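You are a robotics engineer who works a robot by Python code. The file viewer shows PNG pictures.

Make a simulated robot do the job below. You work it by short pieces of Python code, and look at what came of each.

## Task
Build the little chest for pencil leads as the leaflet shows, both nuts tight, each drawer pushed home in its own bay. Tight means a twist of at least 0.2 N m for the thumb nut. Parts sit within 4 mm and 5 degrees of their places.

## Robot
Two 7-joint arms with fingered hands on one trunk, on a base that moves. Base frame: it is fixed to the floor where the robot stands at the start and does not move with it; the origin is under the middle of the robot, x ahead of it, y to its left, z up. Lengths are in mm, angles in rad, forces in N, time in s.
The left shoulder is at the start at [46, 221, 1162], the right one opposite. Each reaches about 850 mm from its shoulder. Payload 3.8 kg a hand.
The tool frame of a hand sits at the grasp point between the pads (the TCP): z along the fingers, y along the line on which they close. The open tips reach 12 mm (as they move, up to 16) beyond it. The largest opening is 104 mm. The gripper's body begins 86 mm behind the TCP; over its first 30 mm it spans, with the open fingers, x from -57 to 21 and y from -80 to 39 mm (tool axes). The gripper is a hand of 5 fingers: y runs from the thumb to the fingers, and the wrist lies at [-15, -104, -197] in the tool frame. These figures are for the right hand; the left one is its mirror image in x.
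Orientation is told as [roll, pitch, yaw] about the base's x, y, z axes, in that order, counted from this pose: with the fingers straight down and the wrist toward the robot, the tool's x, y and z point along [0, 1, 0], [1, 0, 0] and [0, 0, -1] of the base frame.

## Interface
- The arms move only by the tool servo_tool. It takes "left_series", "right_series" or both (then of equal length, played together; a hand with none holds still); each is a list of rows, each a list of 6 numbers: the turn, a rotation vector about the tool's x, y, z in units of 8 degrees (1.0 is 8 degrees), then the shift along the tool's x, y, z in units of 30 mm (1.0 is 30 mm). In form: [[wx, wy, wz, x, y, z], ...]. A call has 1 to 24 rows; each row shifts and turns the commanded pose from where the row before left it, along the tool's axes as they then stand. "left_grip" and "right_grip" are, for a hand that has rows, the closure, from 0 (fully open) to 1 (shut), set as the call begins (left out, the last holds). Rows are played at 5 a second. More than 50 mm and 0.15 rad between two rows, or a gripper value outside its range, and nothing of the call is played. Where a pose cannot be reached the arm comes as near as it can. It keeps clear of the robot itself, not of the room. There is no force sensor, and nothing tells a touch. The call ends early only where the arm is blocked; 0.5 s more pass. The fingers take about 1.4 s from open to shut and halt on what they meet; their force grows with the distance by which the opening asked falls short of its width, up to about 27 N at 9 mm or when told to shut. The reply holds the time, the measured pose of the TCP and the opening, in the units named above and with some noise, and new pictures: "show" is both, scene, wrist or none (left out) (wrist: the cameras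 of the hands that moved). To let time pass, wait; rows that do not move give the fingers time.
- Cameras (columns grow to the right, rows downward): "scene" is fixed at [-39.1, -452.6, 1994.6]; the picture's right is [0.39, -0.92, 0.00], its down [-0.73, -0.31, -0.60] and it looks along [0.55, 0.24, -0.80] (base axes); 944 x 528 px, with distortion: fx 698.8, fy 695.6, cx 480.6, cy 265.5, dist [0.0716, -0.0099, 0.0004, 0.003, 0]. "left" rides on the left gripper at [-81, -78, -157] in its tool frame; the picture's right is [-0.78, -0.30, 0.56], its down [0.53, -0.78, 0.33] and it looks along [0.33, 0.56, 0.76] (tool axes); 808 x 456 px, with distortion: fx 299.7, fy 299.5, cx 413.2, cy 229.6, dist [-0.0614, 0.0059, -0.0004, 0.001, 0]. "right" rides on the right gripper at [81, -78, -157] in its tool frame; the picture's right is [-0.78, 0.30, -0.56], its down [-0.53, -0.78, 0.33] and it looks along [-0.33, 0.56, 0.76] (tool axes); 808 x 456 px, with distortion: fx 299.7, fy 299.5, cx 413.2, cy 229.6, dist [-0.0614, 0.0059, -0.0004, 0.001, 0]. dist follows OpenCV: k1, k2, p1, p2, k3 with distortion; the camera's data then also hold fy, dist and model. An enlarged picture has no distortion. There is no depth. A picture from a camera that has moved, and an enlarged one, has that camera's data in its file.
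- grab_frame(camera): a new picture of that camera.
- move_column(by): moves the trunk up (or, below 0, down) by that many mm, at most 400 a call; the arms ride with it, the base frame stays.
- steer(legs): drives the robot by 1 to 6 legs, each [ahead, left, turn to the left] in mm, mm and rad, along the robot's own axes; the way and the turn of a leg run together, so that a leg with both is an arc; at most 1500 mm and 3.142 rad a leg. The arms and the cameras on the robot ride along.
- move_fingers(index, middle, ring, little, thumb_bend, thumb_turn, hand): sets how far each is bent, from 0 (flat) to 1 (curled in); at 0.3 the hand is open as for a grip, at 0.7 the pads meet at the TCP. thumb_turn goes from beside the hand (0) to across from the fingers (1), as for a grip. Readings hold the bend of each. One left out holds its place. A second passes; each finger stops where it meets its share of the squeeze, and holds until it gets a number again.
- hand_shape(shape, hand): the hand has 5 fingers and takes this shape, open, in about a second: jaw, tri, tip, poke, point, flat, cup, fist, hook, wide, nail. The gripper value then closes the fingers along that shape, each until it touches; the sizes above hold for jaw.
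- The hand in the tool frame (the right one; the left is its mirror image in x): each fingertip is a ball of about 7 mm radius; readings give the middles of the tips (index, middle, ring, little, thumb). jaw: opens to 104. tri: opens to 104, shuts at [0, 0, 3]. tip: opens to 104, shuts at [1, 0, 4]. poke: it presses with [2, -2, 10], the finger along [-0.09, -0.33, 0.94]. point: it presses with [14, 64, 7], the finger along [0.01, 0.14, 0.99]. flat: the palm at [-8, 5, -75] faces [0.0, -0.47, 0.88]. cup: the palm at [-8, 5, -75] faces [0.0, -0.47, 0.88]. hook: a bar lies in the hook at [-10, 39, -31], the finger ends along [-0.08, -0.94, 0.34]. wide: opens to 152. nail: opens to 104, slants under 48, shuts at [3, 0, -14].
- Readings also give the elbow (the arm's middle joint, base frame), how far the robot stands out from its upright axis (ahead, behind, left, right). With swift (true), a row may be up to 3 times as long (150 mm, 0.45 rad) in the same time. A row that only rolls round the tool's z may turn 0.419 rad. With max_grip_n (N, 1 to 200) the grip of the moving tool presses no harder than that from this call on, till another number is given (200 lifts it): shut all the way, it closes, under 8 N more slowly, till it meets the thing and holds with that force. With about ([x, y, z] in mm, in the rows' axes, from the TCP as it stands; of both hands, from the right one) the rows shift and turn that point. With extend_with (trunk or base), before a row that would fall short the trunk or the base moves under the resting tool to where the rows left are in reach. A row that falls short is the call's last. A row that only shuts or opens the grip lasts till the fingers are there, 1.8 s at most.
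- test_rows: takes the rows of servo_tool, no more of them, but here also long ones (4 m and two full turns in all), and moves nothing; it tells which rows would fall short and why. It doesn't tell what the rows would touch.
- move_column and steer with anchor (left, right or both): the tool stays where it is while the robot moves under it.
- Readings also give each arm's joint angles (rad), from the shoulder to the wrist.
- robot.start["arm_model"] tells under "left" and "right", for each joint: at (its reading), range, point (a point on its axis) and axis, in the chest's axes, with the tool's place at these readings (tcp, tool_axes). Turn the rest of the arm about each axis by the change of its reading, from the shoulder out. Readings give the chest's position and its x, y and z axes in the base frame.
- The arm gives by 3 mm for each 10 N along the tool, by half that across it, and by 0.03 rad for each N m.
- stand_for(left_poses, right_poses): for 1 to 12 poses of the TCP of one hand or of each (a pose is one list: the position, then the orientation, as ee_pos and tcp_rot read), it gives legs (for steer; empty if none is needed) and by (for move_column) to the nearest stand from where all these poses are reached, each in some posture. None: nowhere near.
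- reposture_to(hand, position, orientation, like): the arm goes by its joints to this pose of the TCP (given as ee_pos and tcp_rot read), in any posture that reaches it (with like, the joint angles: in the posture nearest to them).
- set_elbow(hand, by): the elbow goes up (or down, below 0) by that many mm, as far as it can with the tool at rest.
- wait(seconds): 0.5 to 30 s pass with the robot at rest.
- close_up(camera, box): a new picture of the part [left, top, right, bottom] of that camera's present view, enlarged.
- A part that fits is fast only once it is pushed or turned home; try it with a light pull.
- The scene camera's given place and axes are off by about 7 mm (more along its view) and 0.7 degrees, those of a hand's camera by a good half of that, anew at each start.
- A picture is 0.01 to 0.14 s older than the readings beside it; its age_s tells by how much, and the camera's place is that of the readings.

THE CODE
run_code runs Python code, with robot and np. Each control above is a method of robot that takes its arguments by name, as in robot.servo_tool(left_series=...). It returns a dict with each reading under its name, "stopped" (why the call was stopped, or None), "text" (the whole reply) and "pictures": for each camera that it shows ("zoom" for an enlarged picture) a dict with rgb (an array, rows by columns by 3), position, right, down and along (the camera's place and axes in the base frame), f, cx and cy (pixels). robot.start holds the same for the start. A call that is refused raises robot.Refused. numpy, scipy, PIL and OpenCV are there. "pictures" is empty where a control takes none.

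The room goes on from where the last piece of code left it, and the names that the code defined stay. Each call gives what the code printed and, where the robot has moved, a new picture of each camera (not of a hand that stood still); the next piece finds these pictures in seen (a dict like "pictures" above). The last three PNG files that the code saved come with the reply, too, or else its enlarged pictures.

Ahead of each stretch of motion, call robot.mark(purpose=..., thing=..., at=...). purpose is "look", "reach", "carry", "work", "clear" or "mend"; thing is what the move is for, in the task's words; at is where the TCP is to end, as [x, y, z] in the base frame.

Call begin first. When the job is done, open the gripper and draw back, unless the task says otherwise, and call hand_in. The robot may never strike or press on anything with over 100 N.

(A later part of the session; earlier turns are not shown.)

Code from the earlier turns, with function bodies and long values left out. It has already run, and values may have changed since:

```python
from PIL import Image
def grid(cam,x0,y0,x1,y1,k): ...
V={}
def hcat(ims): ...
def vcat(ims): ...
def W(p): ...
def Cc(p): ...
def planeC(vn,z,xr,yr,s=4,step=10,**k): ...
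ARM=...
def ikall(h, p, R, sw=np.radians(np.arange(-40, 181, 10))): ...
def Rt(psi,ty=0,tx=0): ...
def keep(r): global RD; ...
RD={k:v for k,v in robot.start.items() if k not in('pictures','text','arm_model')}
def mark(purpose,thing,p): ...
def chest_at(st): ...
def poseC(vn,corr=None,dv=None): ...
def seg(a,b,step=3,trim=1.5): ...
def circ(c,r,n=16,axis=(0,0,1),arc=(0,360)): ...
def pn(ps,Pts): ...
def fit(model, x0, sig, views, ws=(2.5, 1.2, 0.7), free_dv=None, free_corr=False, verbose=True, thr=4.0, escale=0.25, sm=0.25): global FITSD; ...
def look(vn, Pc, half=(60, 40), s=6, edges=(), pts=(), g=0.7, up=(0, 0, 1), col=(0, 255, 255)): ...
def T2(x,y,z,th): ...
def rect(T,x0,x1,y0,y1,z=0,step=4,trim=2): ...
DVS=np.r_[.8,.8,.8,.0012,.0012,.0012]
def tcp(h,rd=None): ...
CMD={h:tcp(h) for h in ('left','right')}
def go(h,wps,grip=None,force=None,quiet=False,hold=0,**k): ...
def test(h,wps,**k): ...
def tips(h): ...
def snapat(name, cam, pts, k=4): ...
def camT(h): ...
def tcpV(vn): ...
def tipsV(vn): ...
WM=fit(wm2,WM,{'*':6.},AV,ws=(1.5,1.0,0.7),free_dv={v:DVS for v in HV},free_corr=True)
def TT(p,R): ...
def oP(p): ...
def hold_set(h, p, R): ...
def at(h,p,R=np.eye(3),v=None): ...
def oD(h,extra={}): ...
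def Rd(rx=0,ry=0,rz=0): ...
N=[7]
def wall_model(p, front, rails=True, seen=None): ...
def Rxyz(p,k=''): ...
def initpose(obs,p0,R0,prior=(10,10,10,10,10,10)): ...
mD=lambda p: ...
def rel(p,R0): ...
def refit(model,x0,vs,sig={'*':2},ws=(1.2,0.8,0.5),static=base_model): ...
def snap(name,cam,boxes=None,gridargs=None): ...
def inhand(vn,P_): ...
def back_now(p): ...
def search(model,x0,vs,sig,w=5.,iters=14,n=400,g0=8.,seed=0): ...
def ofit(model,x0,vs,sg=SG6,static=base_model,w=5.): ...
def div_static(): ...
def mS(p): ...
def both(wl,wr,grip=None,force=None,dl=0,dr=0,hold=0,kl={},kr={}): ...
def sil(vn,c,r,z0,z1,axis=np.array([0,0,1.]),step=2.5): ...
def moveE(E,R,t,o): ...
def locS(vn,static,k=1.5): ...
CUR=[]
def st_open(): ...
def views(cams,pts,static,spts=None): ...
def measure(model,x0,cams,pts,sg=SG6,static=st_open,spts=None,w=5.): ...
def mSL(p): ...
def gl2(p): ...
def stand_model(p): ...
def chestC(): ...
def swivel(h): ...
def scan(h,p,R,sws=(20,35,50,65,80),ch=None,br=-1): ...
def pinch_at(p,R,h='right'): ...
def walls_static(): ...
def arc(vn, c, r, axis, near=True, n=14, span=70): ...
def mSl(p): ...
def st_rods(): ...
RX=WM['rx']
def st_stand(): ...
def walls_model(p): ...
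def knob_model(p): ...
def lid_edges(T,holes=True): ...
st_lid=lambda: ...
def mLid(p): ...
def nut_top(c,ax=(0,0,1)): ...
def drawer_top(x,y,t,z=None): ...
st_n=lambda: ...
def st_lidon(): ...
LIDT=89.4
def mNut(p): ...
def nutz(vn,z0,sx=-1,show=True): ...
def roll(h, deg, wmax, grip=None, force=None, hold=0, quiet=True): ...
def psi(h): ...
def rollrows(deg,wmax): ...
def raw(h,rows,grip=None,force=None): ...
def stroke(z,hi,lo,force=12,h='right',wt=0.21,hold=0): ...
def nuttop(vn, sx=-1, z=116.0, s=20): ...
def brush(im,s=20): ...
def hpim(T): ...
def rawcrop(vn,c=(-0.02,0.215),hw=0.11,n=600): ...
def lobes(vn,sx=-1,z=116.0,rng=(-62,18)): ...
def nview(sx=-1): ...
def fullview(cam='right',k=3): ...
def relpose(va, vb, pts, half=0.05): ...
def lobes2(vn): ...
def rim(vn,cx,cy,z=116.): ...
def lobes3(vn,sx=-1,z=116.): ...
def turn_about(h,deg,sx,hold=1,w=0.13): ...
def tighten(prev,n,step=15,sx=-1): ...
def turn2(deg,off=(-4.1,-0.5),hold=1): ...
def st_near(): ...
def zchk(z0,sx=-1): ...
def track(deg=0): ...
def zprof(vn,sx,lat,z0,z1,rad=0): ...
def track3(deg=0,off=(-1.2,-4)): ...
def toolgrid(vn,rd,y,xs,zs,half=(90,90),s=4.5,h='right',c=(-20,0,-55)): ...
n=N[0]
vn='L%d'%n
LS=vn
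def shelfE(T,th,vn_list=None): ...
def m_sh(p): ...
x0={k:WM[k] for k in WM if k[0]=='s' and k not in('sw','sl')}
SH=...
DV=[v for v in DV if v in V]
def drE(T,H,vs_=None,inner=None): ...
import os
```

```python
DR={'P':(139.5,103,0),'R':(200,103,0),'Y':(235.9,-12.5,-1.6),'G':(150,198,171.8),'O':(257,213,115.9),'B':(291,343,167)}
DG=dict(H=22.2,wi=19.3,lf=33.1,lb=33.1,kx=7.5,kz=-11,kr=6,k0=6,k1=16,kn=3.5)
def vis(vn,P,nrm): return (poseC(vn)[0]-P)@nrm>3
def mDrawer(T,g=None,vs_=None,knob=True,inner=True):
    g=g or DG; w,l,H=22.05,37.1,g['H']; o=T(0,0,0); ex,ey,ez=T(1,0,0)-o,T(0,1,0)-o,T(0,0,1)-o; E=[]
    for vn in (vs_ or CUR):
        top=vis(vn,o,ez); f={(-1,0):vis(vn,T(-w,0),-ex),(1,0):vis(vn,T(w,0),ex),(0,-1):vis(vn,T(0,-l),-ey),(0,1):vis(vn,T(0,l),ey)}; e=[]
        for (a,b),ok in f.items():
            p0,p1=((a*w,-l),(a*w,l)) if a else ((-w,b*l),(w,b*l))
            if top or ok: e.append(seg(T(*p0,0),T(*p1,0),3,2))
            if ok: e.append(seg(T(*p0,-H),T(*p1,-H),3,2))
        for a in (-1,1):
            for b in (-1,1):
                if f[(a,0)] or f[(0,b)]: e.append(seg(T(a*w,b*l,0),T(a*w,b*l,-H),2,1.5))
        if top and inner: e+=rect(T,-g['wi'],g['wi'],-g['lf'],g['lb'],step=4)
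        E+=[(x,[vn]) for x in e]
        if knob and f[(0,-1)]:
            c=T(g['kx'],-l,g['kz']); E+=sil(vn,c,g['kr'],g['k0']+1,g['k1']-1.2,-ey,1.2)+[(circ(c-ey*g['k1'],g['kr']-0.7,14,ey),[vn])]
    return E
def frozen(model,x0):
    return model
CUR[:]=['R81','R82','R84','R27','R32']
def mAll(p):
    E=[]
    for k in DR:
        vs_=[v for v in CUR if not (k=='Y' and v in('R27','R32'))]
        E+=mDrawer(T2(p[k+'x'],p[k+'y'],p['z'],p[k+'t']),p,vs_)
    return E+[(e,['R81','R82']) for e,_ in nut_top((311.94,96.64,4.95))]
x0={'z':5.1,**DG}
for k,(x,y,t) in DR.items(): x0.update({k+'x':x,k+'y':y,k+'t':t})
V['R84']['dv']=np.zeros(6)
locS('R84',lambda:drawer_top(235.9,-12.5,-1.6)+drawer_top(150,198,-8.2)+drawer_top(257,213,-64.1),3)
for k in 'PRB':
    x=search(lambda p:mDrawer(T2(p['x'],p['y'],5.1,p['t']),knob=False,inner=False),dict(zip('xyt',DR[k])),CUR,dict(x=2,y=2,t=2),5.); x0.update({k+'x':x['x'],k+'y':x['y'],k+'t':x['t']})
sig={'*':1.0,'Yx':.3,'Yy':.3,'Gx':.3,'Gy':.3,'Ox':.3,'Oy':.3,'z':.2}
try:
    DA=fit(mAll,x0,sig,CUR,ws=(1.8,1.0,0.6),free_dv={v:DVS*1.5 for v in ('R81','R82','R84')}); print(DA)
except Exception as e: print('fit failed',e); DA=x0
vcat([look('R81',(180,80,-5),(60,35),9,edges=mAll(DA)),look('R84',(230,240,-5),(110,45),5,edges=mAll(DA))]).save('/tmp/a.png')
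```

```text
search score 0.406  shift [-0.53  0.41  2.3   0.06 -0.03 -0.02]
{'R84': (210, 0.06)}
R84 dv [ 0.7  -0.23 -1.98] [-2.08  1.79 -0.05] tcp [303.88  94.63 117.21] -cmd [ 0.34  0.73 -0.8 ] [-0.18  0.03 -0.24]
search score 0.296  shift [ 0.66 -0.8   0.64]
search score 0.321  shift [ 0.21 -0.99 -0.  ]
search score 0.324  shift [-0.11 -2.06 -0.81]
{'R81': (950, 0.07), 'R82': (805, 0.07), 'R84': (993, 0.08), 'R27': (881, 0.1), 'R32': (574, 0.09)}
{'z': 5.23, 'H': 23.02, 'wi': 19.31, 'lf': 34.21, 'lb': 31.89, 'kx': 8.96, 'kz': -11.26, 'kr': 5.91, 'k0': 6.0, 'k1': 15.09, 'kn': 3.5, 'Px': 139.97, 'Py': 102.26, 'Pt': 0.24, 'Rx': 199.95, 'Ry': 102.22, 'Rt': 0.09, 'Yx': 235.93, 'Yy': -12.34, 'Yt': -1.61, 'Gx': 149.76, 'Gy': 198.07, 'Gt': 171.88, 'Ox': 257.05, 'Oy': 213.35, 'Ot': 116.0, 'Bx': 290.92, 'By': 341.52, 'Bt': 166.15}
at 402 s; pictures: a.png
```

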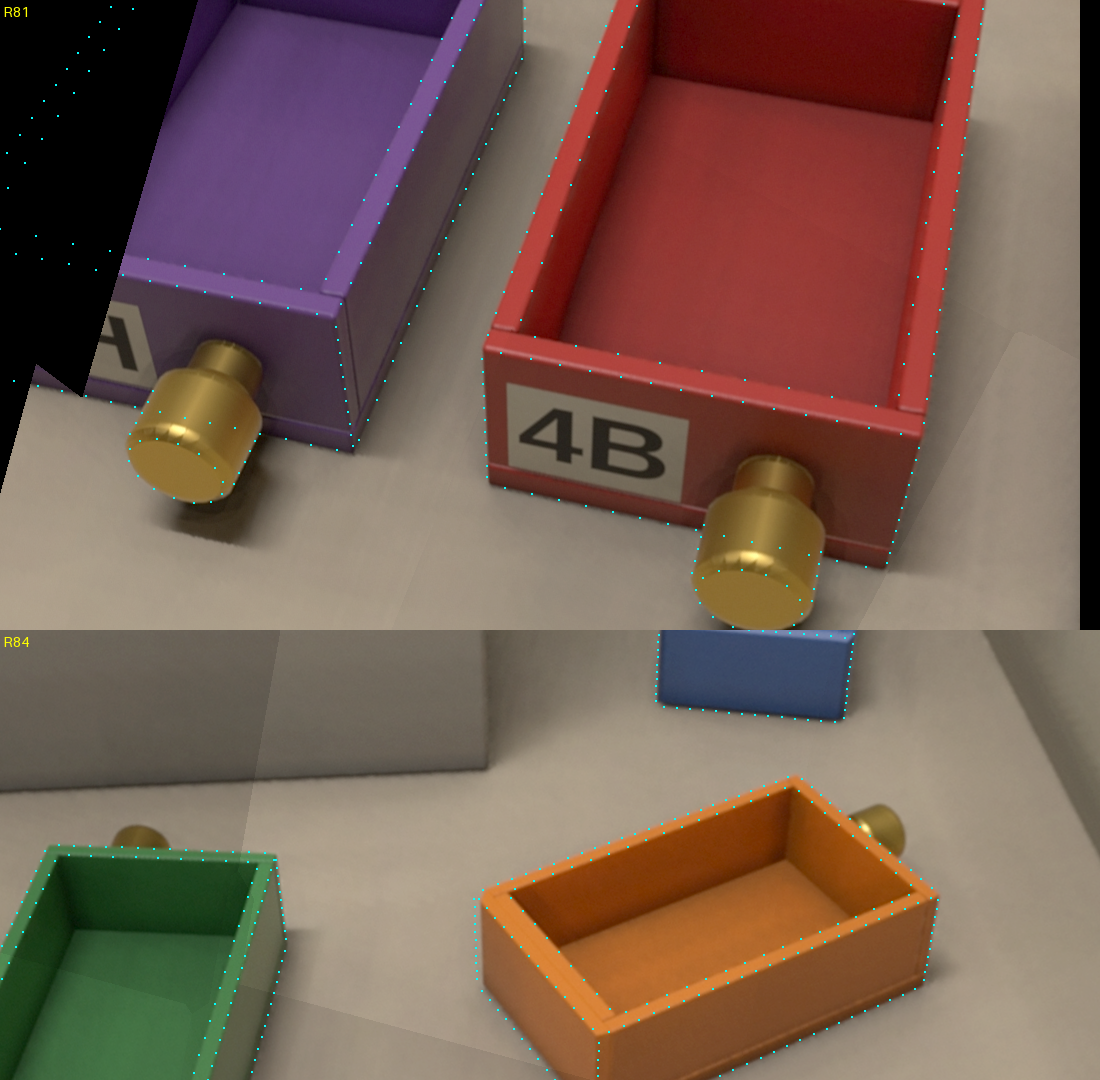

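```python
DG.update({k:DA[k] for k in DG})
def TD(k): return T2(DA[k+'x'],DA[k+'y'],5.2,DA[k+'t'])
def marg(h,st,p,R,sws=(30,45,60)):
    c,Rc=chest_at(st); o=[(m,s,c+Rc@e,q) for m,s,q,e in ikall(h,Rc.T@(np.array(p,float)-c),Rc.T@R,np.radians(sws)) if q[5]<0.3]
    if not o: return '  --   '
    t=max(o,key=lambda t:t[0]); ex=[x[2][0] for x in o if abs(x[1]-45)<1]
    return '%5.2f/%3s'%(t[0],'%d'%max(ex) if (ex and h=='right') else '')
PS={'Ls4':('left',(-175,-12,1),Rt(-4,60)),'Ls3':('left',(-251,-9,1),Rt(-4,60)),'Ls1':('left',(-244,77,1),Rt(-4,60)),
 'LinL':('left',(-26,-130,35),Rt(0,60)),'LinR':('left',(26,-46,65),Rt(0,60)),
 'Lred':('left',(200,68,-2),Rt(0,55)),'Lyel':('left',(235,-46,-2),Rt(0,55)),'Lpur':('left',(140,68,-2),Rt(0,55)),
 'RinL':('right',(-26,-130,15),Rt(180,-55)),'RinR':('right',(26,-50,80),Rt(180,-55)),'Rpur':('right',(140,68,-2),Rt(180,-55)),'Rred':('right',(200,68,-2),Rt(172,-55)),'Ryel':('right',(235,-46,-2),Rt(160,-55)),
 'Ryel0':('right',(235,-46,0),Rt(0,25)),'Rin0':('right',(-26,-60,46),Rt(0,25)),
 'Gside':('right',(150,198,3),Rt(-8)),'Gback':('right',TD('G')(0,34.5,-2),Rt(82)),'Oback':('right',TD('O')(0,34.5,-2),Rt(26)),'Oside':('right',TD('O')(0,0,-2),Rt(116,-15)),'Bback':('right',TD('B')(0,34.5,-2),Rt(76)),
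 'set225':('right',(186,0,3),Rt(225)),'set180':('right',(160,-20,3),Rt(180)),'reg135':('right',(140,-47,-2),Rt(135,-55))}
def table(sts,keys=None):
    print(' '*7,*['%-18s'%(','.join(str(int(v)) for v in s)) for s in sts])
    for k,(hh,p,R) in PS.items():
        if keys is None or k in keys: print('%-7s'%k,*['%-18s'%marg(hh,s,p,R) for s in sts])
table([(-186,-379,78,1380),(-186,-379,78,1300),(-186,-379,78,1180),(-120,-360,78,1250),(-100,-360,65,1250),(-110,-350,95,1220),(-60,-350,105,1180)])
```

```text
-186,-379,78,1380  -186,-379,78,1300  -186,-379,78,1180  -120,-360,78,1250  -100,-360,65,1250  -110,-350,95,1220  -60,-350,105,1180 
Ls4      1.03/              0.65/              0.17/              0.36/              0.23/              0.33/              0.25/            
Ls3      0.99/              0.60/              0.12/              0.36/              0.10/              0.33/              0.30/            
Ls1      1.00/              0.77/              0.29/              0.51/              0.39/              0.53/              0.52/            
LinL     0.63/              0.72/              0.34/              0.38/              0.31/              0.30/              0.09/            
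LinR     0.52/              0.61/              0.47/              0.45/              0.31/              0.43/              0.25/            
Lred      --                 --                0.04/              0.24/              0.55/              0.03/              0.11/            
Lyel      --                 --                 --                0.09/              0.35/               --                0.09/            
Lpur      --                0.03/              0.30/              0.47/              0.75/              0.27/              0.32/            
RinL     0.77/144           0.46/164            --                0.22/309           0.30/305           0.06/373            --              
RinR     0.47/159           0.42/177           0.02/198           0.15/277           0.27/289            --                 --              
Rpur    -0.09/154           0.32/185           0.72/218           0.65/259           0.68/268           0.48/255           0.22/293         
Rred    -0.08/162           0.32/189           0.76/220           0.66/257           0.71/271           0.52/244           0.25/270         
Ryel     0.05/139           0.37/146           0.47/160           0.54/197           0.61/235           0.33/134           0.06/108         
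Ryel0    0.78/163           0.67/187           0.25/214           0.39/274           0.49/278           0.11/290            --              
Rin0     0.28/138           0.06/162          -0.27/165          -0.20/187          -0.13/176          -0.39/194          -0.54/176         
Gside     --                 --                0.27/ 95            --                 --                0.06/192          -0.13/242         
Gback     --                0.92/167           0.93/211           0.99/245           0.68/229           0.62/281           0.37/329         
Oback     --                 --                0.56/177           0.62/204           0.30/158           0.40/257           0.21/307         
Oside     --                 --                1.04/222           0.98/256           0.59/231           0.93/293           0.62/341         
Bback     --                 --                 --                 --                 --                1.03/264           0.95/323         
set225    --                0.24/167           0.04/226           0.20/260           0.20/243           0.18/293           0.21/340         
set180   0.60/167           0.60/205           0.47/244           0.64/280           0.64/280           0.53/291           0.25/332         
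reg135   0.95/143           0.63/164           0.15/185           0.36/277           0.45/282           0.14/307            --
at 402 s; pictures: none, as the robot has not moved
```

```python
PS={}
for b in (25,35,45):
    PS['Ry%d'%b]=('right',(235,-46,0),Rt(0,b)); PS['Ri%d'%b]=('right',(-26,-55,46),Rt(0,b)); PS['Ro%d'%b]=('right',(-26,-125,46),Rt(0,b))
for b in (45,55):
    PS['inL%d'%b]=('right',(-26,-125,15),Rt(180,-b)); PS['inR%d'%b]=('right',(26,-125,15),Rt(180,-b)); PS['inT%d'%b]=('right',(26,-50,80),Rt(180,-b))
PS.update({'Rred':('right',(200,68,-2),Rt(176,-55)),'Gback':('right',TD('G')(0,34.5,-2),Rt(82)),'Oback':('right',TD('O')(0,34.5,-2),Rt(26)),'Obk20':('right',TD('O')(0,34.5,-2),Rt(26,20)),'Oside':('right',TD('O')(0,15,-2),Rt(116,-15)),
 'set225':('right',(186,0,3),Rt(225)),'set200':('right',(186,-5,3),Rt(200)),'set0':('right',(150,0,3),Rt(0,-15)),'reg135':('right',(140,-47,-2),Rt(135,-55))})
table([(-186,-379,78,z) for z in (1380,1340,1300,1270,1240,1210)])
snapat('S106','scene',[(60,0,100),(250,-150,400),(250,-400,400)],6)
p,R=tcp('right'); Wr=p+R@[-15,-104,-197]; el=Cc(RD['right_elbow'])
hcat([look('S106',Wr,(90,90),4,edges=[circ(Wr,45,60,(poseC('S106')[0]-Wr)/np.linalg.norm(poseC('S106')[0]-Wr))])]).save('/tmp/a.png')
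```

```text
-186,-379,78,1380  -186,-379,78,1340  -186,-379,78,1300  -186,-379,78,1270  -186,-379,78,1240  -186,-379,78,1210 
Ry25     0.78/163           0.83/175           0.67/187           0.56/194           0.45/201           0.35/208         
Ri25     0.29/136           0.18/150           0.07/160          -0.01/164          -0.09/167          -0.18/167         
Ro25     0.20/161           0.09/174          -0.02/183          -0.10/186          -0.19/188          -0.28/186         
Ry35     0.73/155           0.76/167           0.66/178           0.54/185           0.43/191           0.32/197         
Ri35     0.20/141           0.25/156           0.15/167           0.08/172           0.00/175          -0.08/176         
Ro35     0.07/162           0.11/176           0.04/187          -0.04/192          -0.12/194          -0.20/194         
Ry45     0.46/145           0.60/157           0.69/167           0.57/174           0.45/180           0.34/185         
Ri45     0.04/140           0.10/157           0.18/170           0.15/177           0.09/181           0.02/183         
Ro45     0.13/157           0.03/174           0.01/186           0.00/192          -0.07/196          -0.14/198         
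inL45    0.76/160           0.58/171           0.41/180           0.29/185           0.18/190           0.07/194         
inR45    0.47/130           0.62/138           0.45/145           0.33/149           0.22/152           0.11/155         
inT45    0.71/171           0.55/181           0.40/189           0.30/196           0.20/202           0.12/208         
inL55    0.79/146           0.64/157           0.46/166           0.34/172           0.22/177           0.11/180         
inR55    0.06/111           0.20/119           0.34/124           0.38/128           0.26/130           0.15/131         
inT55    0.47/159           0.57/169           0.42/177           0.31/183           0.21/188           0.11/193         
Rred    -0.02/162           0.08/180           0.27/192           0.38/200           0.49/208           0.59/215         
Gback     --                0.81/144           0.92/167           0.98/181           1.03/192           1.01/202         
Oback     --                 --                 --                0.60/127           0.75/149           0.65/164         
Obk20     --                 --                0.81/154           0.91/171           0.98/185           0.89/197         
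Oside     --                 --                 --                0.65/179           0.85/197           1.00/210         
set225    --                 --                0.24/167           0.18/188           0.13/202           0.08/215         
set200    --                 --                0.39/194           0.35/208           0.31/220           0.28/231         
set0     0.43/101           0.27/131           0.13/151           0.05/163          -0.04/173          -0.12/181         
reg135   0.95/143           0.81/155           0.63/164           0.50/171           0.38/176           0.26/181
at 402 s; pictures: a.png
```

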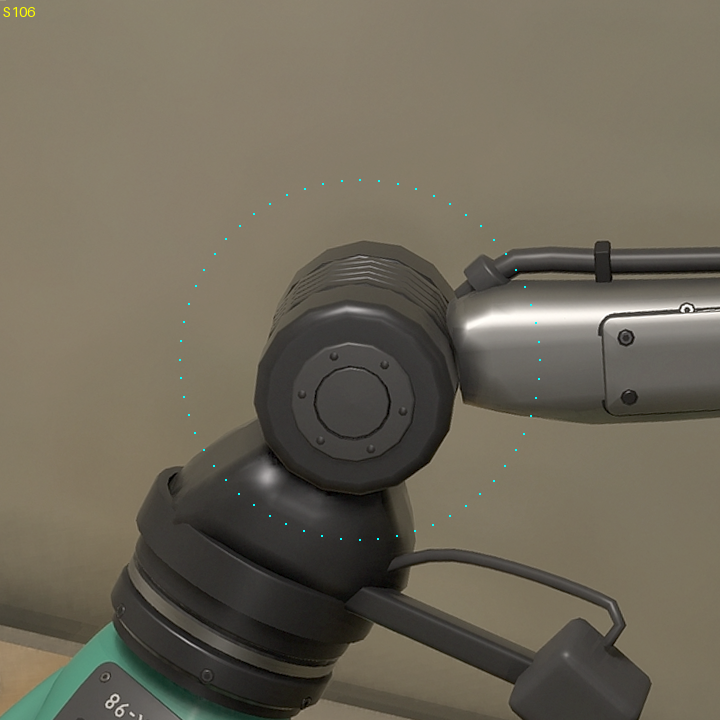

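```python
def campose(h,p,R):
    pc,Rc=camT(h); return np.array(p,float)+R@pc,Rc@R.T
def pix(h,p,R,P):
    n,d=pn(campose(h,p,R),np.array(P,float)); r2=(n**2).sum(-1,keepdims=True); return (n*(1-0.0614*r2+0.0059*r2*r2)*299.7+[413,230]).round()
P=[(-52,-37,0),(52,-37,0),(-52,-37,95),(52,-37,95),(26,-125,35),(-26,-125,65)]
for p,R in [((165,-15,85),Rt(176,-50)),((170,0,110),Rt(176,-50)),((170,-20,110),Rt(180,-45)),((170,20,70),Rt(180,-55))]:
    print(p,campose('right',p,R)[0],pix('right',p,R,P).tolist())
print(pix('left',(-26,-125,36),Rt(0,60),P).tolist(),campose('left',(-26,-125,36),Rt(0,60))[0])
```

```text
(165, -15, 85) [ 224.06 -190.48  120.44] [[394.0, 63.0], [352.0, 130.0], [490.0, 70.0], [468.0, 145.0], [385.0, -8.0], [453.0, -37.0]]
(170, 0, 110) [ 229.06 -175.48  145.44] [[370.0, 44.0], [322.0, 108.0], [465.0, 50.0], [436.0, 120.0], [345.0, -40.0], [418.0, -66.0]]
(170, -20, 110) [ 241.16 -187.19  160.2 ] [[377.0, 86.0], [335.0, 143.0], [462.0, 86.0], [436.0, 150.0], [351.0, 22.0], [413.0, -5.0]]
(170, 20, 70) [ 241.16 -153.37   90.41] [[413.0, 33.0], [371.0, 89.0], [516.0, 49.0], [502.0, 113.0], [434.0, -75.0], [501.0, -84.0]]
[[473.0, 333.0], [434.0, 237.0], [367.0, 370.0], [345.0, 265.0], [396.0, 215.0], [372.0, 290.0]] [-110.03 -300.88   46.28]
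at 402 s; pictures: none, as the robot has not moved
```

```python
for b in (60,50):
    print(b)
    for X in (-26,26):
        r=test('left',[((-175,-30,30),Rt(0,b)),((-120,-115,50),Rt(0,b)),((X,-118,36),Rt(0,b)),((X,-46,33),Rt(0,b))])
        r=test('right',[((150,-30,170),Rt(180,-45)),((120,-118,60),Rt(180,-b)),((X,-118,14),Rt(180,-b)),((X,-50,14),Rt(180,-b))])
```

```text
60
10 rows: every row is in reach
17 rows: right hand would fall short: row 13, 14 (row 13: joint 7 at its end (1 is at the shoulder); short by 39.0 mm and 0.0 rad; another posture of the arm reaches the last pose; with extend_with the robot looks for a place from which the rows are in reach)
11 rows: every row is in reach
16 rows: right hand would fall short: row 13 (row 13: joint 7 at its end (1 is at the shoulder); short by 33.0 mm and 0.017 rad; another posture of the arm reaches the last pose; with extend_with the robot looks for a place from which the rows are in reach)
50
10 rows: every row is in reach
17 rows: every row is in reach
11 rows: every row is in reach
16 rows: every row is in reach
at 402 s; pictures: scene
```

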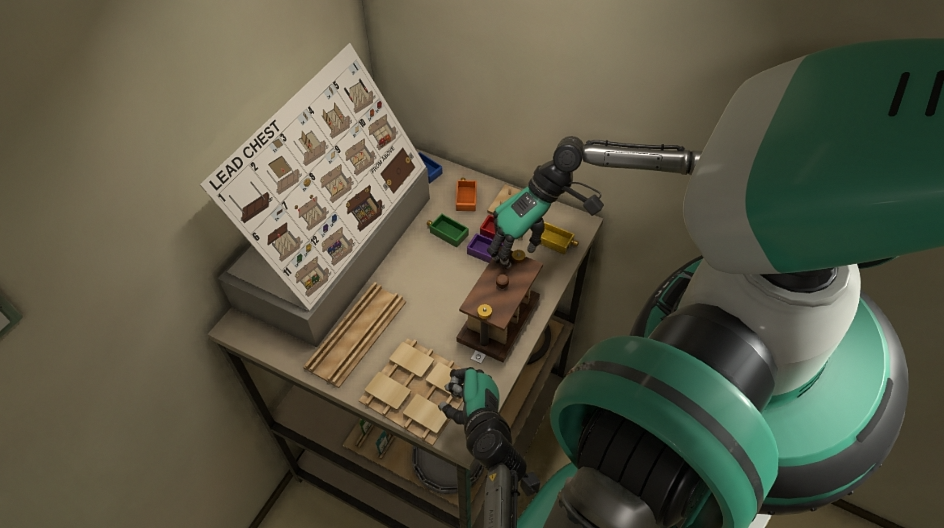

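```python
BS=60
def TS(k): return T2(SH['s%sx'%k],SH['s%sy'%k],1.1,SH['s%st'%k])
def shelf_grip(k,d=5.8): R=Rt(SH['s%st'%k],BS); return pinch_at(TS(k)(0,-36.92+d,-1.6),R,'left'),R
CMD['left']=(CMD['left'][0]+[-1.0,-1.0,-2.0],CMD['left'][1])
keep(robot.hand_shape(shape='tip',hand='left'))
g,Rg=shelf_grip('4'); hov=g+[0,-14,18]
wr=[((RX+2,0,140),None,15),((110,-15,150),Rt(160,-15)),((170,-30,115),Rt(180,-42))]
test('right',wr)
mark('reach','shelf',hov)
both([((-195,-35,55),Rg),(hov,Rg,15)],wr,grip={'left':0.47},hold=2,kr=dict(blend=15))
```

```text
10 rows: every row is in reach
left t 405.6 p [-173.28  -23.83   21.56] err [1.12 1.34 1.74] rot err(deg) [ 0.1  -0.01  0.14] w 55.3 elb [-492. -385.  291.] q [-0.36  0.3  -0.53  1.62 -1.2   0.01  0.03] chz 1381.6
right t 405.6 p [169.86 -30.39 115.56] err [-0.14 -0.39  0.56] rot err(deg) [0.06 0.06 0.11] w 43.9 elb [ 266. -456.  393.] q [-0.11  0.98 -0.31  1.64  1.91 -0.77 -2.37] chz 1381.6
at 406 s; pictures: scene, right, left
```

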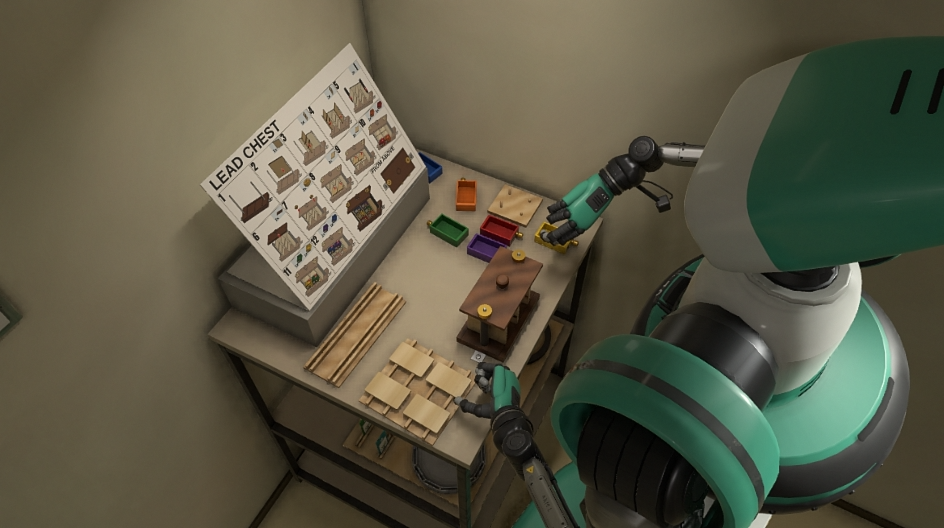

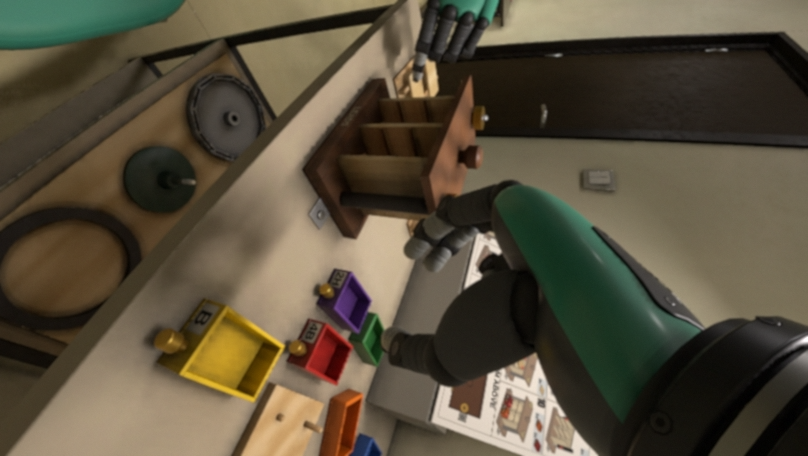

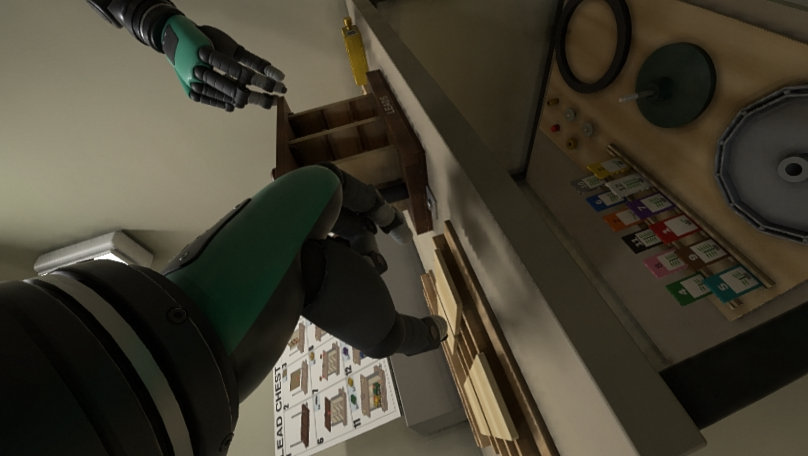

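```python
CH=dict(lx=0,mx=0,rx=0,ly=0,my=0,ry=0,ll=0,ml=0,rl=0,r1=28.5,r2=60.6,rt=3.0,rw=3.3,ry0=-35.,b2=-11.,)
def boxE(vn,x0,x1,y0,y1,z0,z1,T=None,bottom=True,step=3):
    T=T or T2(0,0,0,0); o=T(0,0,0); ex,ey,ez=T(1,0,0)-o,T(0,1,0)-o,T(0,0,1)-o; e=[]
    top=vis(vn,T(0,0,z1),ez); bot=vis(vn,T(0,0,z0),-ez)
    F={'l':(vis(vn,T(x0,0),-ex),(x0,y0),(x0,y1)),'r':(vis(vn,T(x1,0),ex),(x1,y0),(x1,y1)),'f':(vis(vn,T(0,y0),-ey),(x0,y0),(x1,y0)),'b':(vis(vn,T(0,y1),ey),(x0,y1),(x1,y1))}
    for k,(ok,a,b) in F.items():
        if ok or top: e.append(seg(T(*a,z1),T(*b,z1),step,3))
        if bottom and (ok or bot): e.append(seg(T(*a,z0),T(*b,z0),step,3))
    for a,b,c in (('l','f',(x0,y0)),('r','f',(x1,y0)),('l','b',(x0,y1)),('r','b',(x1,y1))):
        if F[a][0] or F[b][0]: e.append(seg(T(*c,z0),T(*c,z1),1.2,1))
    return e
def mChest(p=None,rails=False):
    p=p or CH; E=[]
    for vn in CUR:
        e=boxE(vn,-82.88,82.88,-45.8,45.8,95.05,103,T2(-0.2,0.05,0,LIDT-90))
        e+=[s for s in boxE(vn,-83.74,83.74,-47.67,53.99,-10.5,0,bottom=False) if not(s[1][1]>50 and s[2][1]>50)]
        if poseC(vn)[0][1]<-60:
            for k,x in (('l',-51.95),('m',0),('r',51.95)):
                for t in (-3,3): e.append(seg((x+p[k+'x']+t,-36.95+p[k+'y'],2),(x+p[k+'x']+t+p[k+'l'],-36.95+p[k+'y'],87),2.5))
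                if rails:
                    for sd in ((1,) if k=='l' else (-1,) if k=='r' else (-1,1)):
                        if (poseC(vn)[0][0]-x)*sd>10:
                            for z in (p['r1'],p['r2']):
                                xx=x+p[k+'x']+p[k+'l']*z/87+sd*(3+p['rw'])
                                e+=[seg((xx,p['ry0'],z-dz),(xx,-15,z-dz),1.5,0.7) for dz in (0,p['rt'])]+[seg((xx,p['ry0'],z),(xx,p['ry0'],z-p['rt']),0.7,0.6)]
        E+=[(x,[vn]) for x in e]
    return E
def st_chest(): return mChest()
def sh_static(keys):
    E=[]
    for k in keys:
        for vn in CUR: E+=[(e,[vn]) for e in boxE(vn,-22.46,22.46,-36.92,36.92,-4,0,TS(k)) if abs(e[1][2]-e[2][2])<1]
    return E
WP=[(-85,-48,-17),(85,-48,-17),(85,-48,105),(-85,-48,105),(85,48,105),(-85,48,105)]
vs=views(['right'],WP,st_chest); vr=vs[0]
vs=views(['left'],WP+[(-275,-15,0),(-140,150,0)],lambda:st_chest()+sh_static('1234')); vl=vs[0]
CUR[:]=[vr,vl,LS]
CH=fit(lambda p:mChest(p,True)+[(e,[v for v in vs_ if v!=vr]) for e,vs_ in sh_static('1234')],CH,{'*':0.5,'r1':1,'r2':1,'ry0':1.5},CUR,ws=(1.5,0.8,0.5),free_dv={v:DVS*1.5 for v in CUR}); print(CH)
p,R=tcpV(vl); print(p-CMD['left'][0])
hcat([look(vr,(0,-37,50),(75,65),5.5,edges=mChest(CH,True)),look(vl,(-172,0,5),(60,65),5.5,edges=sh_static('1234'),pts=tipsV(vl)[[0,4]])]).save('/tmp/a.png')
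```

```text
search score 0.338  shift [-0.92  1.31 -0.84  0.04  0.04  0.02]
{'R106': (515, 0.14)}
R106 dv [ 0.81 -1.01  0.88] [-0.61 -0.98  0.53] tcp [170.88 -30.53 115.37] -cmd [ 0.88 -0.53  0.37] [ 0.08 -0.15  0.24]
search score 0.321  shift [ 0.32 -0.54 -0.    0.    0.    0.02]
{'L107': (806, 0.08)}
L107 dv [-0.29  0.55  0.16] [-0.73 -0.04 -0.42] tcp [-174.07  -24.48   20.  ] -cmd [0.33 0.69 0.18] [0.04 0.04 0.05]
{'R106': (626, 0.1), 'L107': (911, 0.07), 'L105': (1087, 0.07)}
{'lx': -0.07, 'mx': -0.18, 'rx': -0.33, 'ly': 0.21, 'my': -0.04, 'ry': 0.2, 'll': -0.04, 'ml': 0.03, 'rl': -0.01, 'r1': 28.1, 'r2': 60.11, 'rt': 2.89, 'rw': 3.22, 'ry0': -35.16, 'b2': -11.0}
[0.38 0.85 0.2 ]
at 406 s; pictures: a.png
```

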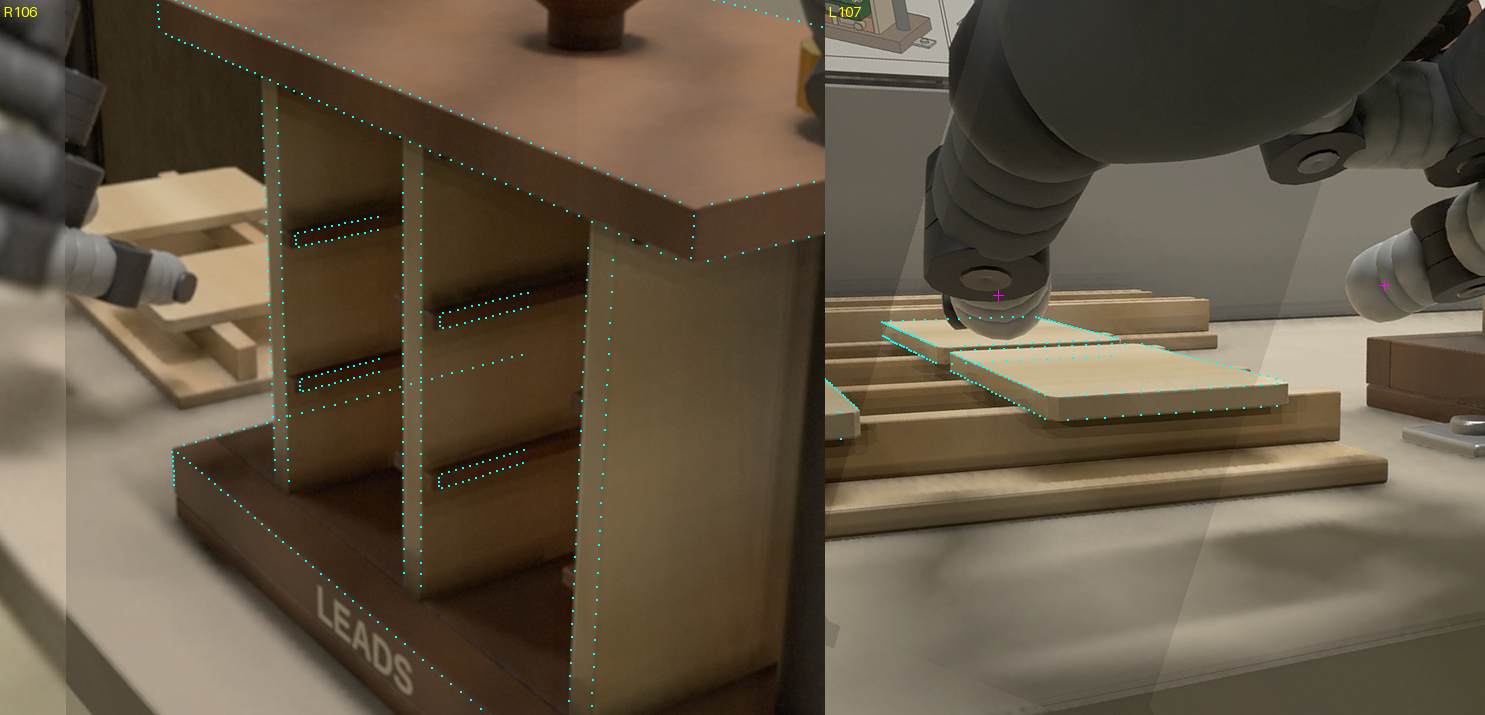

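```python
h='left'
CMD[h]=(CMD[h][0]+[0.4,0.8,0.2],CMD[h][1]); print(tips(h)[[0,4]])
mark('reach','shelf',g)
go(h,[(g+[0,-6,4],Rg,8),(g,Rg,4)],hold=2,blend=3)
vs=views(['left'],WP+[(-275,-15,0),(-140,150,0)],lambda:st_chest()+sh_static('1234')); vl=vs[0]
p,R=tcpV(vl); T=TS('4'); Rs=Rd(rz=SH['s4t']); print('tips in shelf frame',(tipsV(vl)[[0,4]]-T(0,-36.92,-2))@Rs)
look(vl,T(0,-30,-2),(50,25),11,edges=sh_static('4'),pts=tipsV(vl)[[0,4]]).save('/tmp/a.png')
```

```text
[[  0.6  35.5   4.2]
 [ -0.2 -35.    2.8]]
left t 406.9 p [-173.39  -12.91    2.86] err [ 1.   -1.74  1.04] rot err(deg) [0.   0.17 0.14] w 55.4 elb [-464. -389.  286.] q [-0.35  0.2  -0.43  1.52 -1.22  0.12 -0.04] chz 1381.4
search score 0.288  shift [ 0.97 -0.76 -1.18 -0.05  0.11  0.05]
{'L108': (805, 0.07)}
L108 dv [-0.94  0.79  1.26] [ 0.48 -1.76 -0.69] tcp [-174.54  -12.37    1.32] -cmd [-0.14 -1.2  -0.5 ] [0.04 0.03 0.09]
tips in shelf frame [[ 35.94   5.77   0.62]
 [-36.26   3.79   1.04]]
at 407 s; pictures: scene, left, a.png
```

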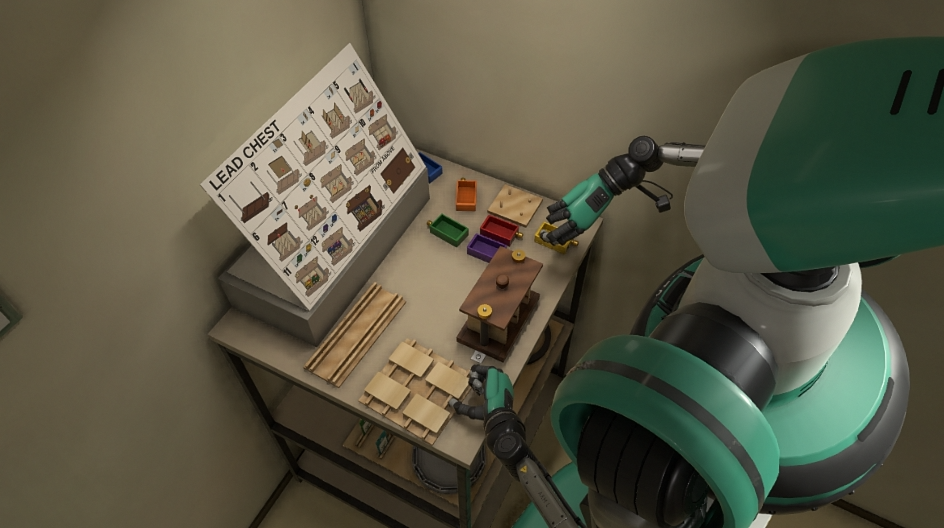

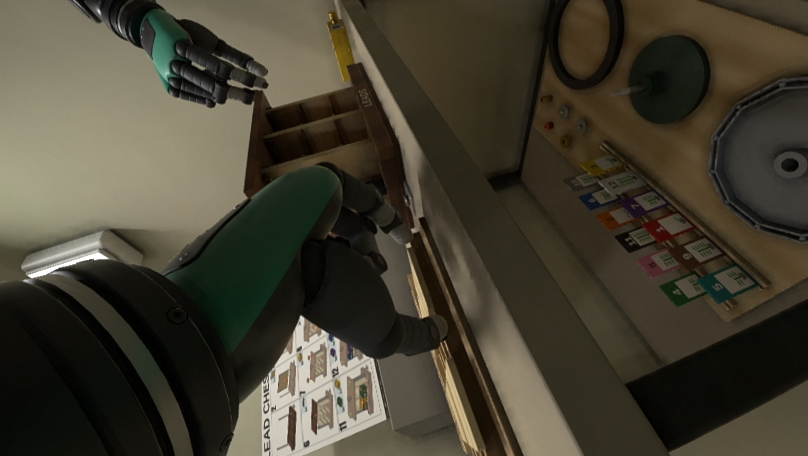

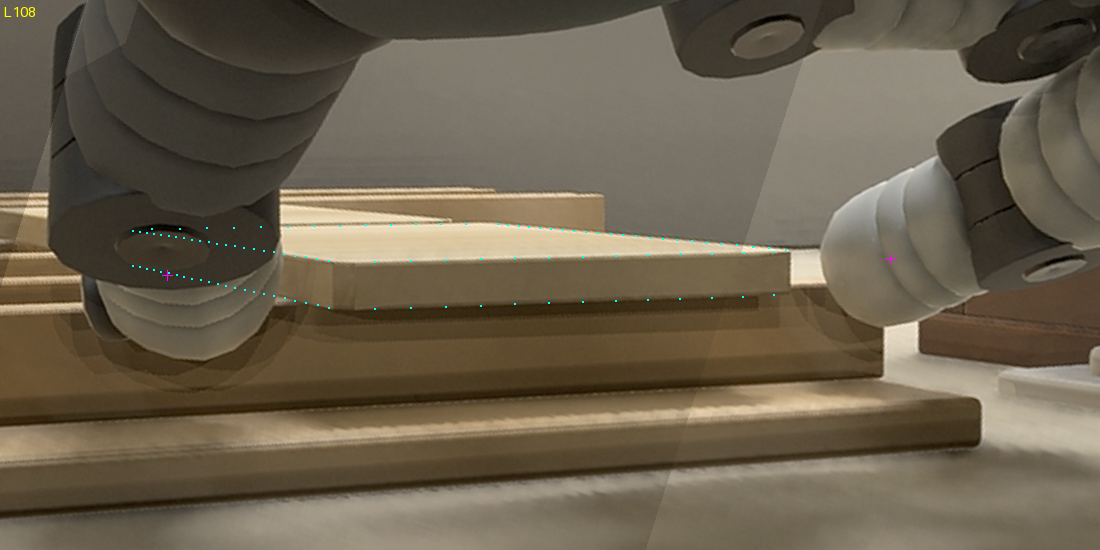

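```python
snapat('S109','scene',[(-215,-20,0),(-130,20,0)],6)
vs=views(['right'],WP+[(-215,-20,0),(-130,20,0)],st_chest)
hcat([look('S109',(-172,-8,0),(50,35),8,edges=sh_static('4') ,pts=tipsV(vl)[[0,4]]),look(vs[0],(-150,-8,0),(30,25),11,pts=tipsV(vl)[[0,4]])]).save('/tmp/a.png')
```

```text
search score 0.336  shift [-0.41  1.11 -0.75  0.04  0.03  0.08]
{'R109': (513, 0.1)}
R109 dv [ 0.39 -0.94  0.83] [-1.02 -0.71 -0.81] tcp [170.65 -30.47 115.55] -cmd [ 0.65 -0.47  0.55] [-0.   -0.18  0.15]
at 407 s; pictures: a.png
```

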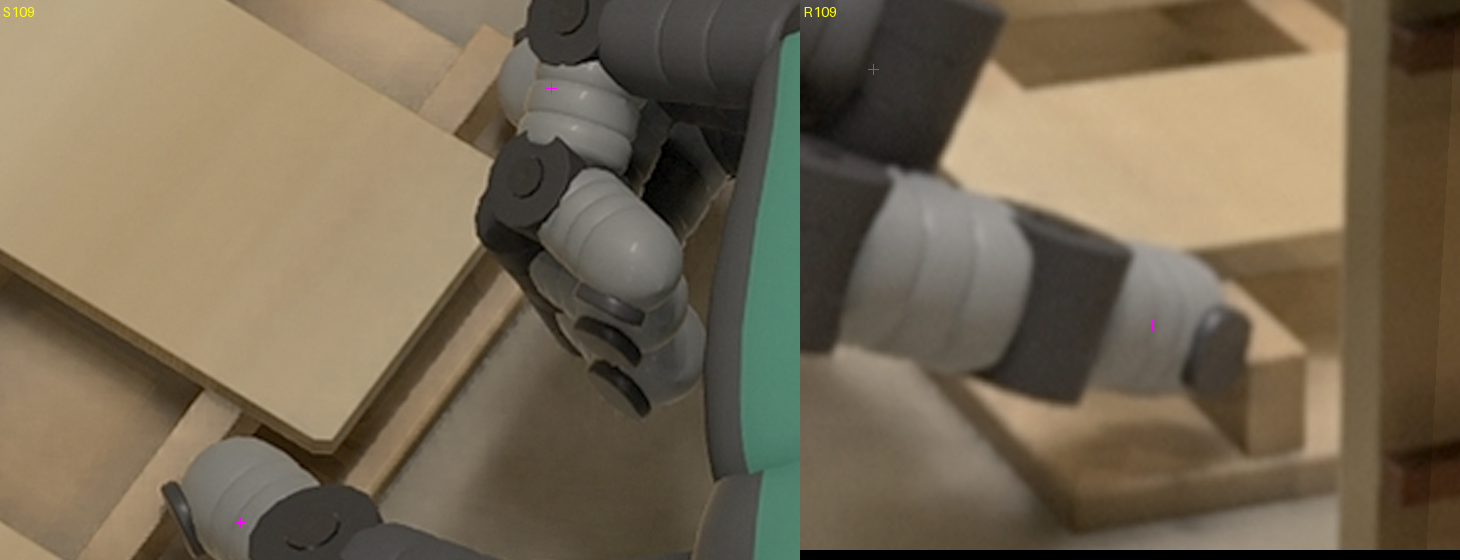

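```python
go(h,[(g+[0,-0.5,0],Rg,2)],quiet=True,grip=1,force=8,hold=4); print(RD['left_gripper_width'],tips(h)[[0,4]].tolist())
T=TS('4'); hold_set(h,T(0,0,0),Rd(rz=SH['s4t']))
mark('carry','shelf',CMD[h][0]+[0,-5,20])
p0=T(0,0,0)
go(h,[at(h,p0+[0,-1,8],Rd(rz=-4.35),6),at(h,p0+[0,-10,24],Rd(rz=-3),10)],hold=2,blend=3)
def mShelf(p):
    T=TT((p['x'],p['y'],p['z']),Rxyz(p)); E=[]
    for vn in CUR:
        for e in boxE(vn,-22.46,22.46,-36.92,36.92,-4,0,T,step=2):
            if np.linalg.norm(e[1]-e[2])>5: E.append((seg(e[1],e[2],2,3.5),[vn]))
        for sx in (-1,1): E.append((seg(T(sx*21.1,-36.92,0),T(sx*21.1,-36.92,-4),0.6,0.6),[vn]))
    return E
PS_,vs=measure(mShelf,oD(h),['left','scene'],WP+[(-275,-15,0),(-140,150,30)],sg=dict(x=1,y=1.5,z=2,rx=3,ry=3,rz=2),static=lambda:st_chest()+sh_static('123'),spts=[(-200,-30,25),(-145,50,25)])
hcat([look(v,oP(PS_)[0],(50,35),7,edges=mShelf(PS_)) for v in vs]).save('/tmp/a.png')
```

```text
40.7 [[0.4, 25.5, 4.5], [0.4, -28.9, 3.2]]
left t 409.8 p [-172.58  -21.07   26.56] err [1.   0.63 0.74] rot err(deg) [-0.12  0.06 -0.  ] w 41.1 elb [-501. -377.  293.] q [-0.34  0.35 -0.59  1.65 -1.18 -0.07  0.06] chz 1381.4
search score 0.341  shift [ 0.74 -0.83 -0.15  0.06  0.01 -0.01]
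{'L110': (726, 0.1)}
L110 dv [-0.65  0.91  0.07] [-0.89 -0.39  0.12] tcp [-173.93  -21.86   25.18] -cmd [-0.34 -0.15 -0.64] [-0.09  0.06 -0.08]
search score 0.357 next 0.264 shift [ 0.2   0.65 -2.26 -3.68 -0.31  0.46]
search score 0.304  shift [ 0.07  0.01 -0.06 -0.14  0.1  -0.05]
{'L110': (825, 0.1), 'S110': (467, 0.14)}
{'x': -172.03, 'y': 13.41, 'z': 22.61, 'rx': -3.85, 'ry': 0.24, 'rz': -2.68} {'x': 0.11, 'y': 0.12, 'z': 0.17, 'rx': 0.23, 'ry': 0.37, 'rz': 0.24}
at 410 s; pictures: scene, left, a.png
```

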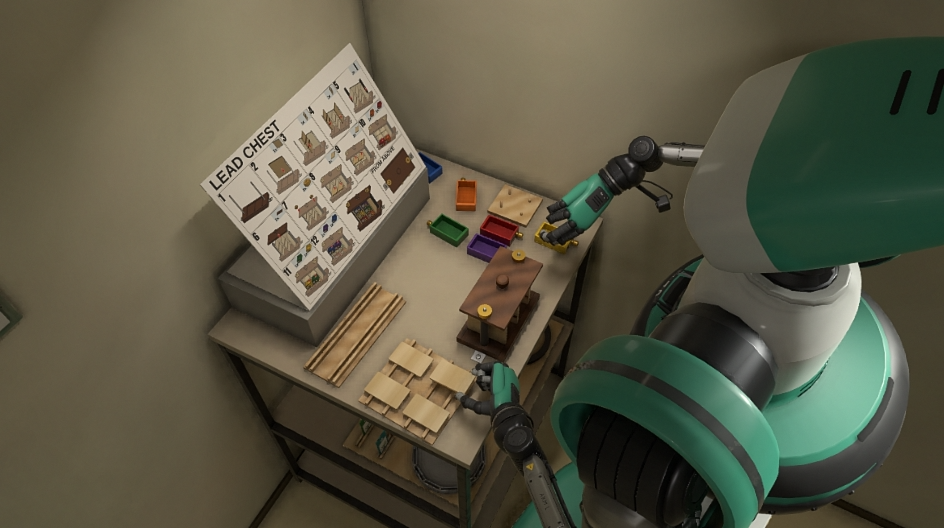

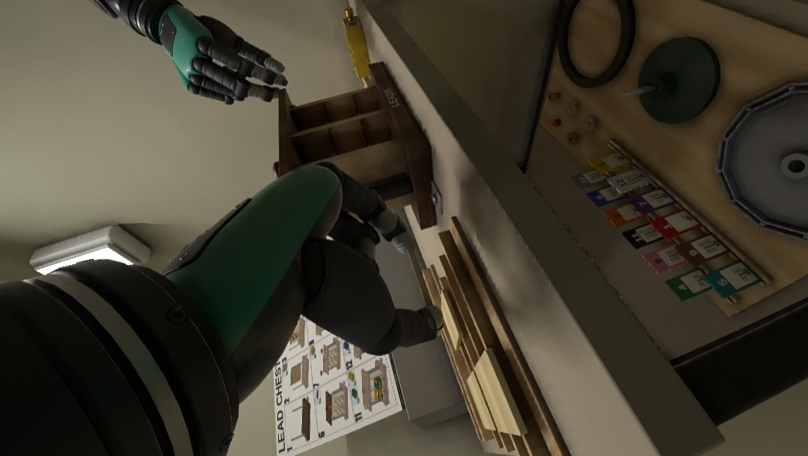

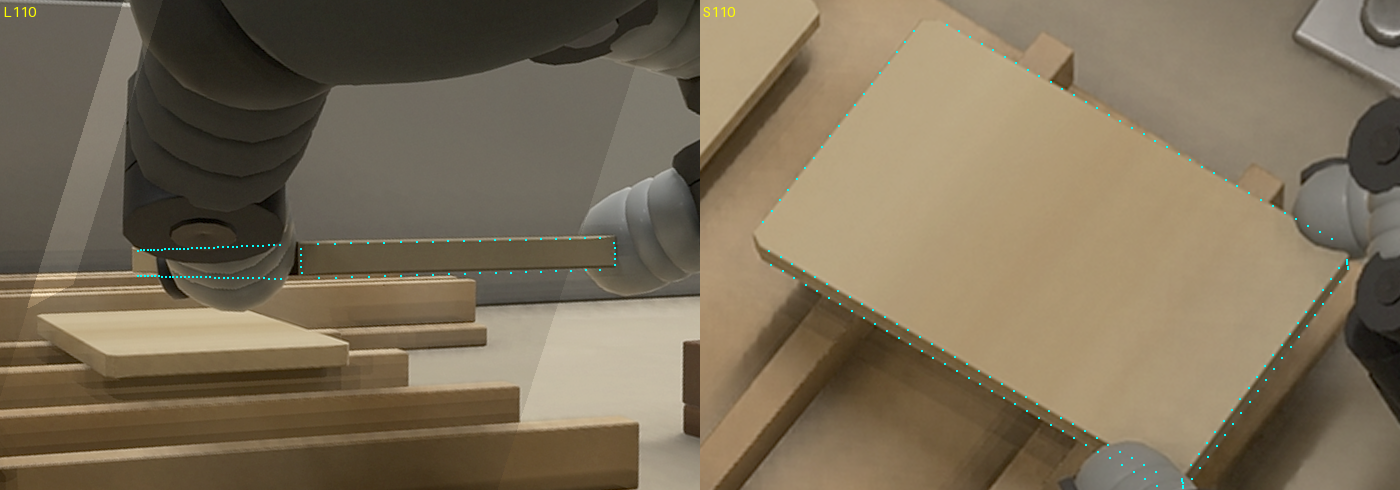

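```python
hold_set(h,*oP(PS_))
XB={'L':-26.1,'R':25.7}; ZR={1:28.1,2:60.1}
X,Z=XB['R'],ZR[1]+4+3
wps=[at(h,(-160,-60,32),Rd(-2,0,-1)),at(h,(-100,-90,Z),Rd(-0.5)),at(h,(5,-88,Z),Rd(-0.5)),at(h,(X,-78.5,Z),Rd(-0.5),12)]
mark('carry','shelf',wps[-1][0]); test(h,wps); go(h,wps,hold=3)
WP=[(-85,-48,-17),(85,-48,-17),(85,-48,105),(-85,-48,105),(85,48,105),(-85,48,105),(-50,-120,30),(50,-120,30),(-50,-120,70)]
SGS=dict(x=1.5,y=1.5,z=2,rx=2,ry=2,rz=1.5)
PS_,vs=measure(mShelf,oD(h),['left','right'],WP,sg=SGS,static=st_chest)
hcat([look(v,(X,-60,Z),(55,45),6.5,edges=mShelf(PS_)+st_chest()) for v in vs]).save('/tmp/a.png')
```

```text
10 rows: left hand would fall short: row 4, 5, 6, 7, 8 (row 4: the arm would meet the robot's body; short by 41.0 mm and 0.017 rad; another posture of the arm reaches the last pose; with extend_with the robot looks for a place from which the rows are in reach)
NOTE ["left hand out of reach, approached as far as the arm can: row 4 (row 4: the arm would meet the robot's body; short by 41.0 mm and 0.017 rad)"]
left t 411.5 p [-143.43 -102.53   34.76] err [-169.22   11.25   -1.49] rot err(deg) [-1.36  0.15 -0.74] w 41.1 elb [-505. -403.  301.] q [-0.42  0.36 -0.79  1.71 -1.65 -0.33  0.46] chz 1380.9
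search score 0.178  shift [-0.28 -0.34  0.01  0.06 -0.02 -0.05]
{'L111': (323, 0.13)}
L111 dv [ 0.61  0.51 -0.16] [-0.74  0.35  1.02] tcp [-144.05 -102.     33.56] -cmd [-169.84   11.78   -2.69] [-1.37  0.13 -0.77]
search score 0.336  shift [-0.21  1.89 -0.41  0.1   0.11 -0.01]
{'R111': (514, 0.14)}
R111 dv [-0.24 -1.94  0.38] [-1.67 -1.88 -0.43] tcp [171.24 -30.36 115.26] -cmd [ 1.24 -0.36  0.26] [-0.03 -0.14  0.16]
search score 0.093 next 0.087 shift [ 1.64  0.43 -0.45  0.94 -0.64  0.22]
search score 0.060  shift [-0.29  0.57 -0.62 -0.01  0.73  0.17]
Traceback (most recent call last):
  File "code56", line 4, in refit
    x=fit(lambda p:model(p)+static(),x0,sig,vs,ws=ws,free_dv={v:DVS*1.5 for v in hv}); print(x,{k:round(float(v),2) for k,v in FITSD.items()}); return x
  File "code22", line 68, in fit
    s=least_squares(res,y0,max_nfev=12); x,dv,cr=un(s.x)
  File "code22", line 66, in res
    r=np.concatenate(list(rs(y).values())); r=np.sign(r)*c*np.sqrt(np.log1p((r/c)**2)); return np.r_[r/escale/3,y]
                          ~~^^^
  File "code22", line 62, in rs
    ob,nr,ok=M[vn]; n,dep=pn(poseC(vn,cr,dv.get(vn)),Pp[ok]); r[vn]=((n-ob)*nr).sum(1)*dep
                                                     ~~^^^^
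IndexError: boolean index did not match indexed array along axis 0; size of axis is 1464 but size of corresponding boolean axis is 1530
at 412 s; pictures: scene, left, 1714_zoom.png, 1715_zoom.png, 1716_zoom.png
```

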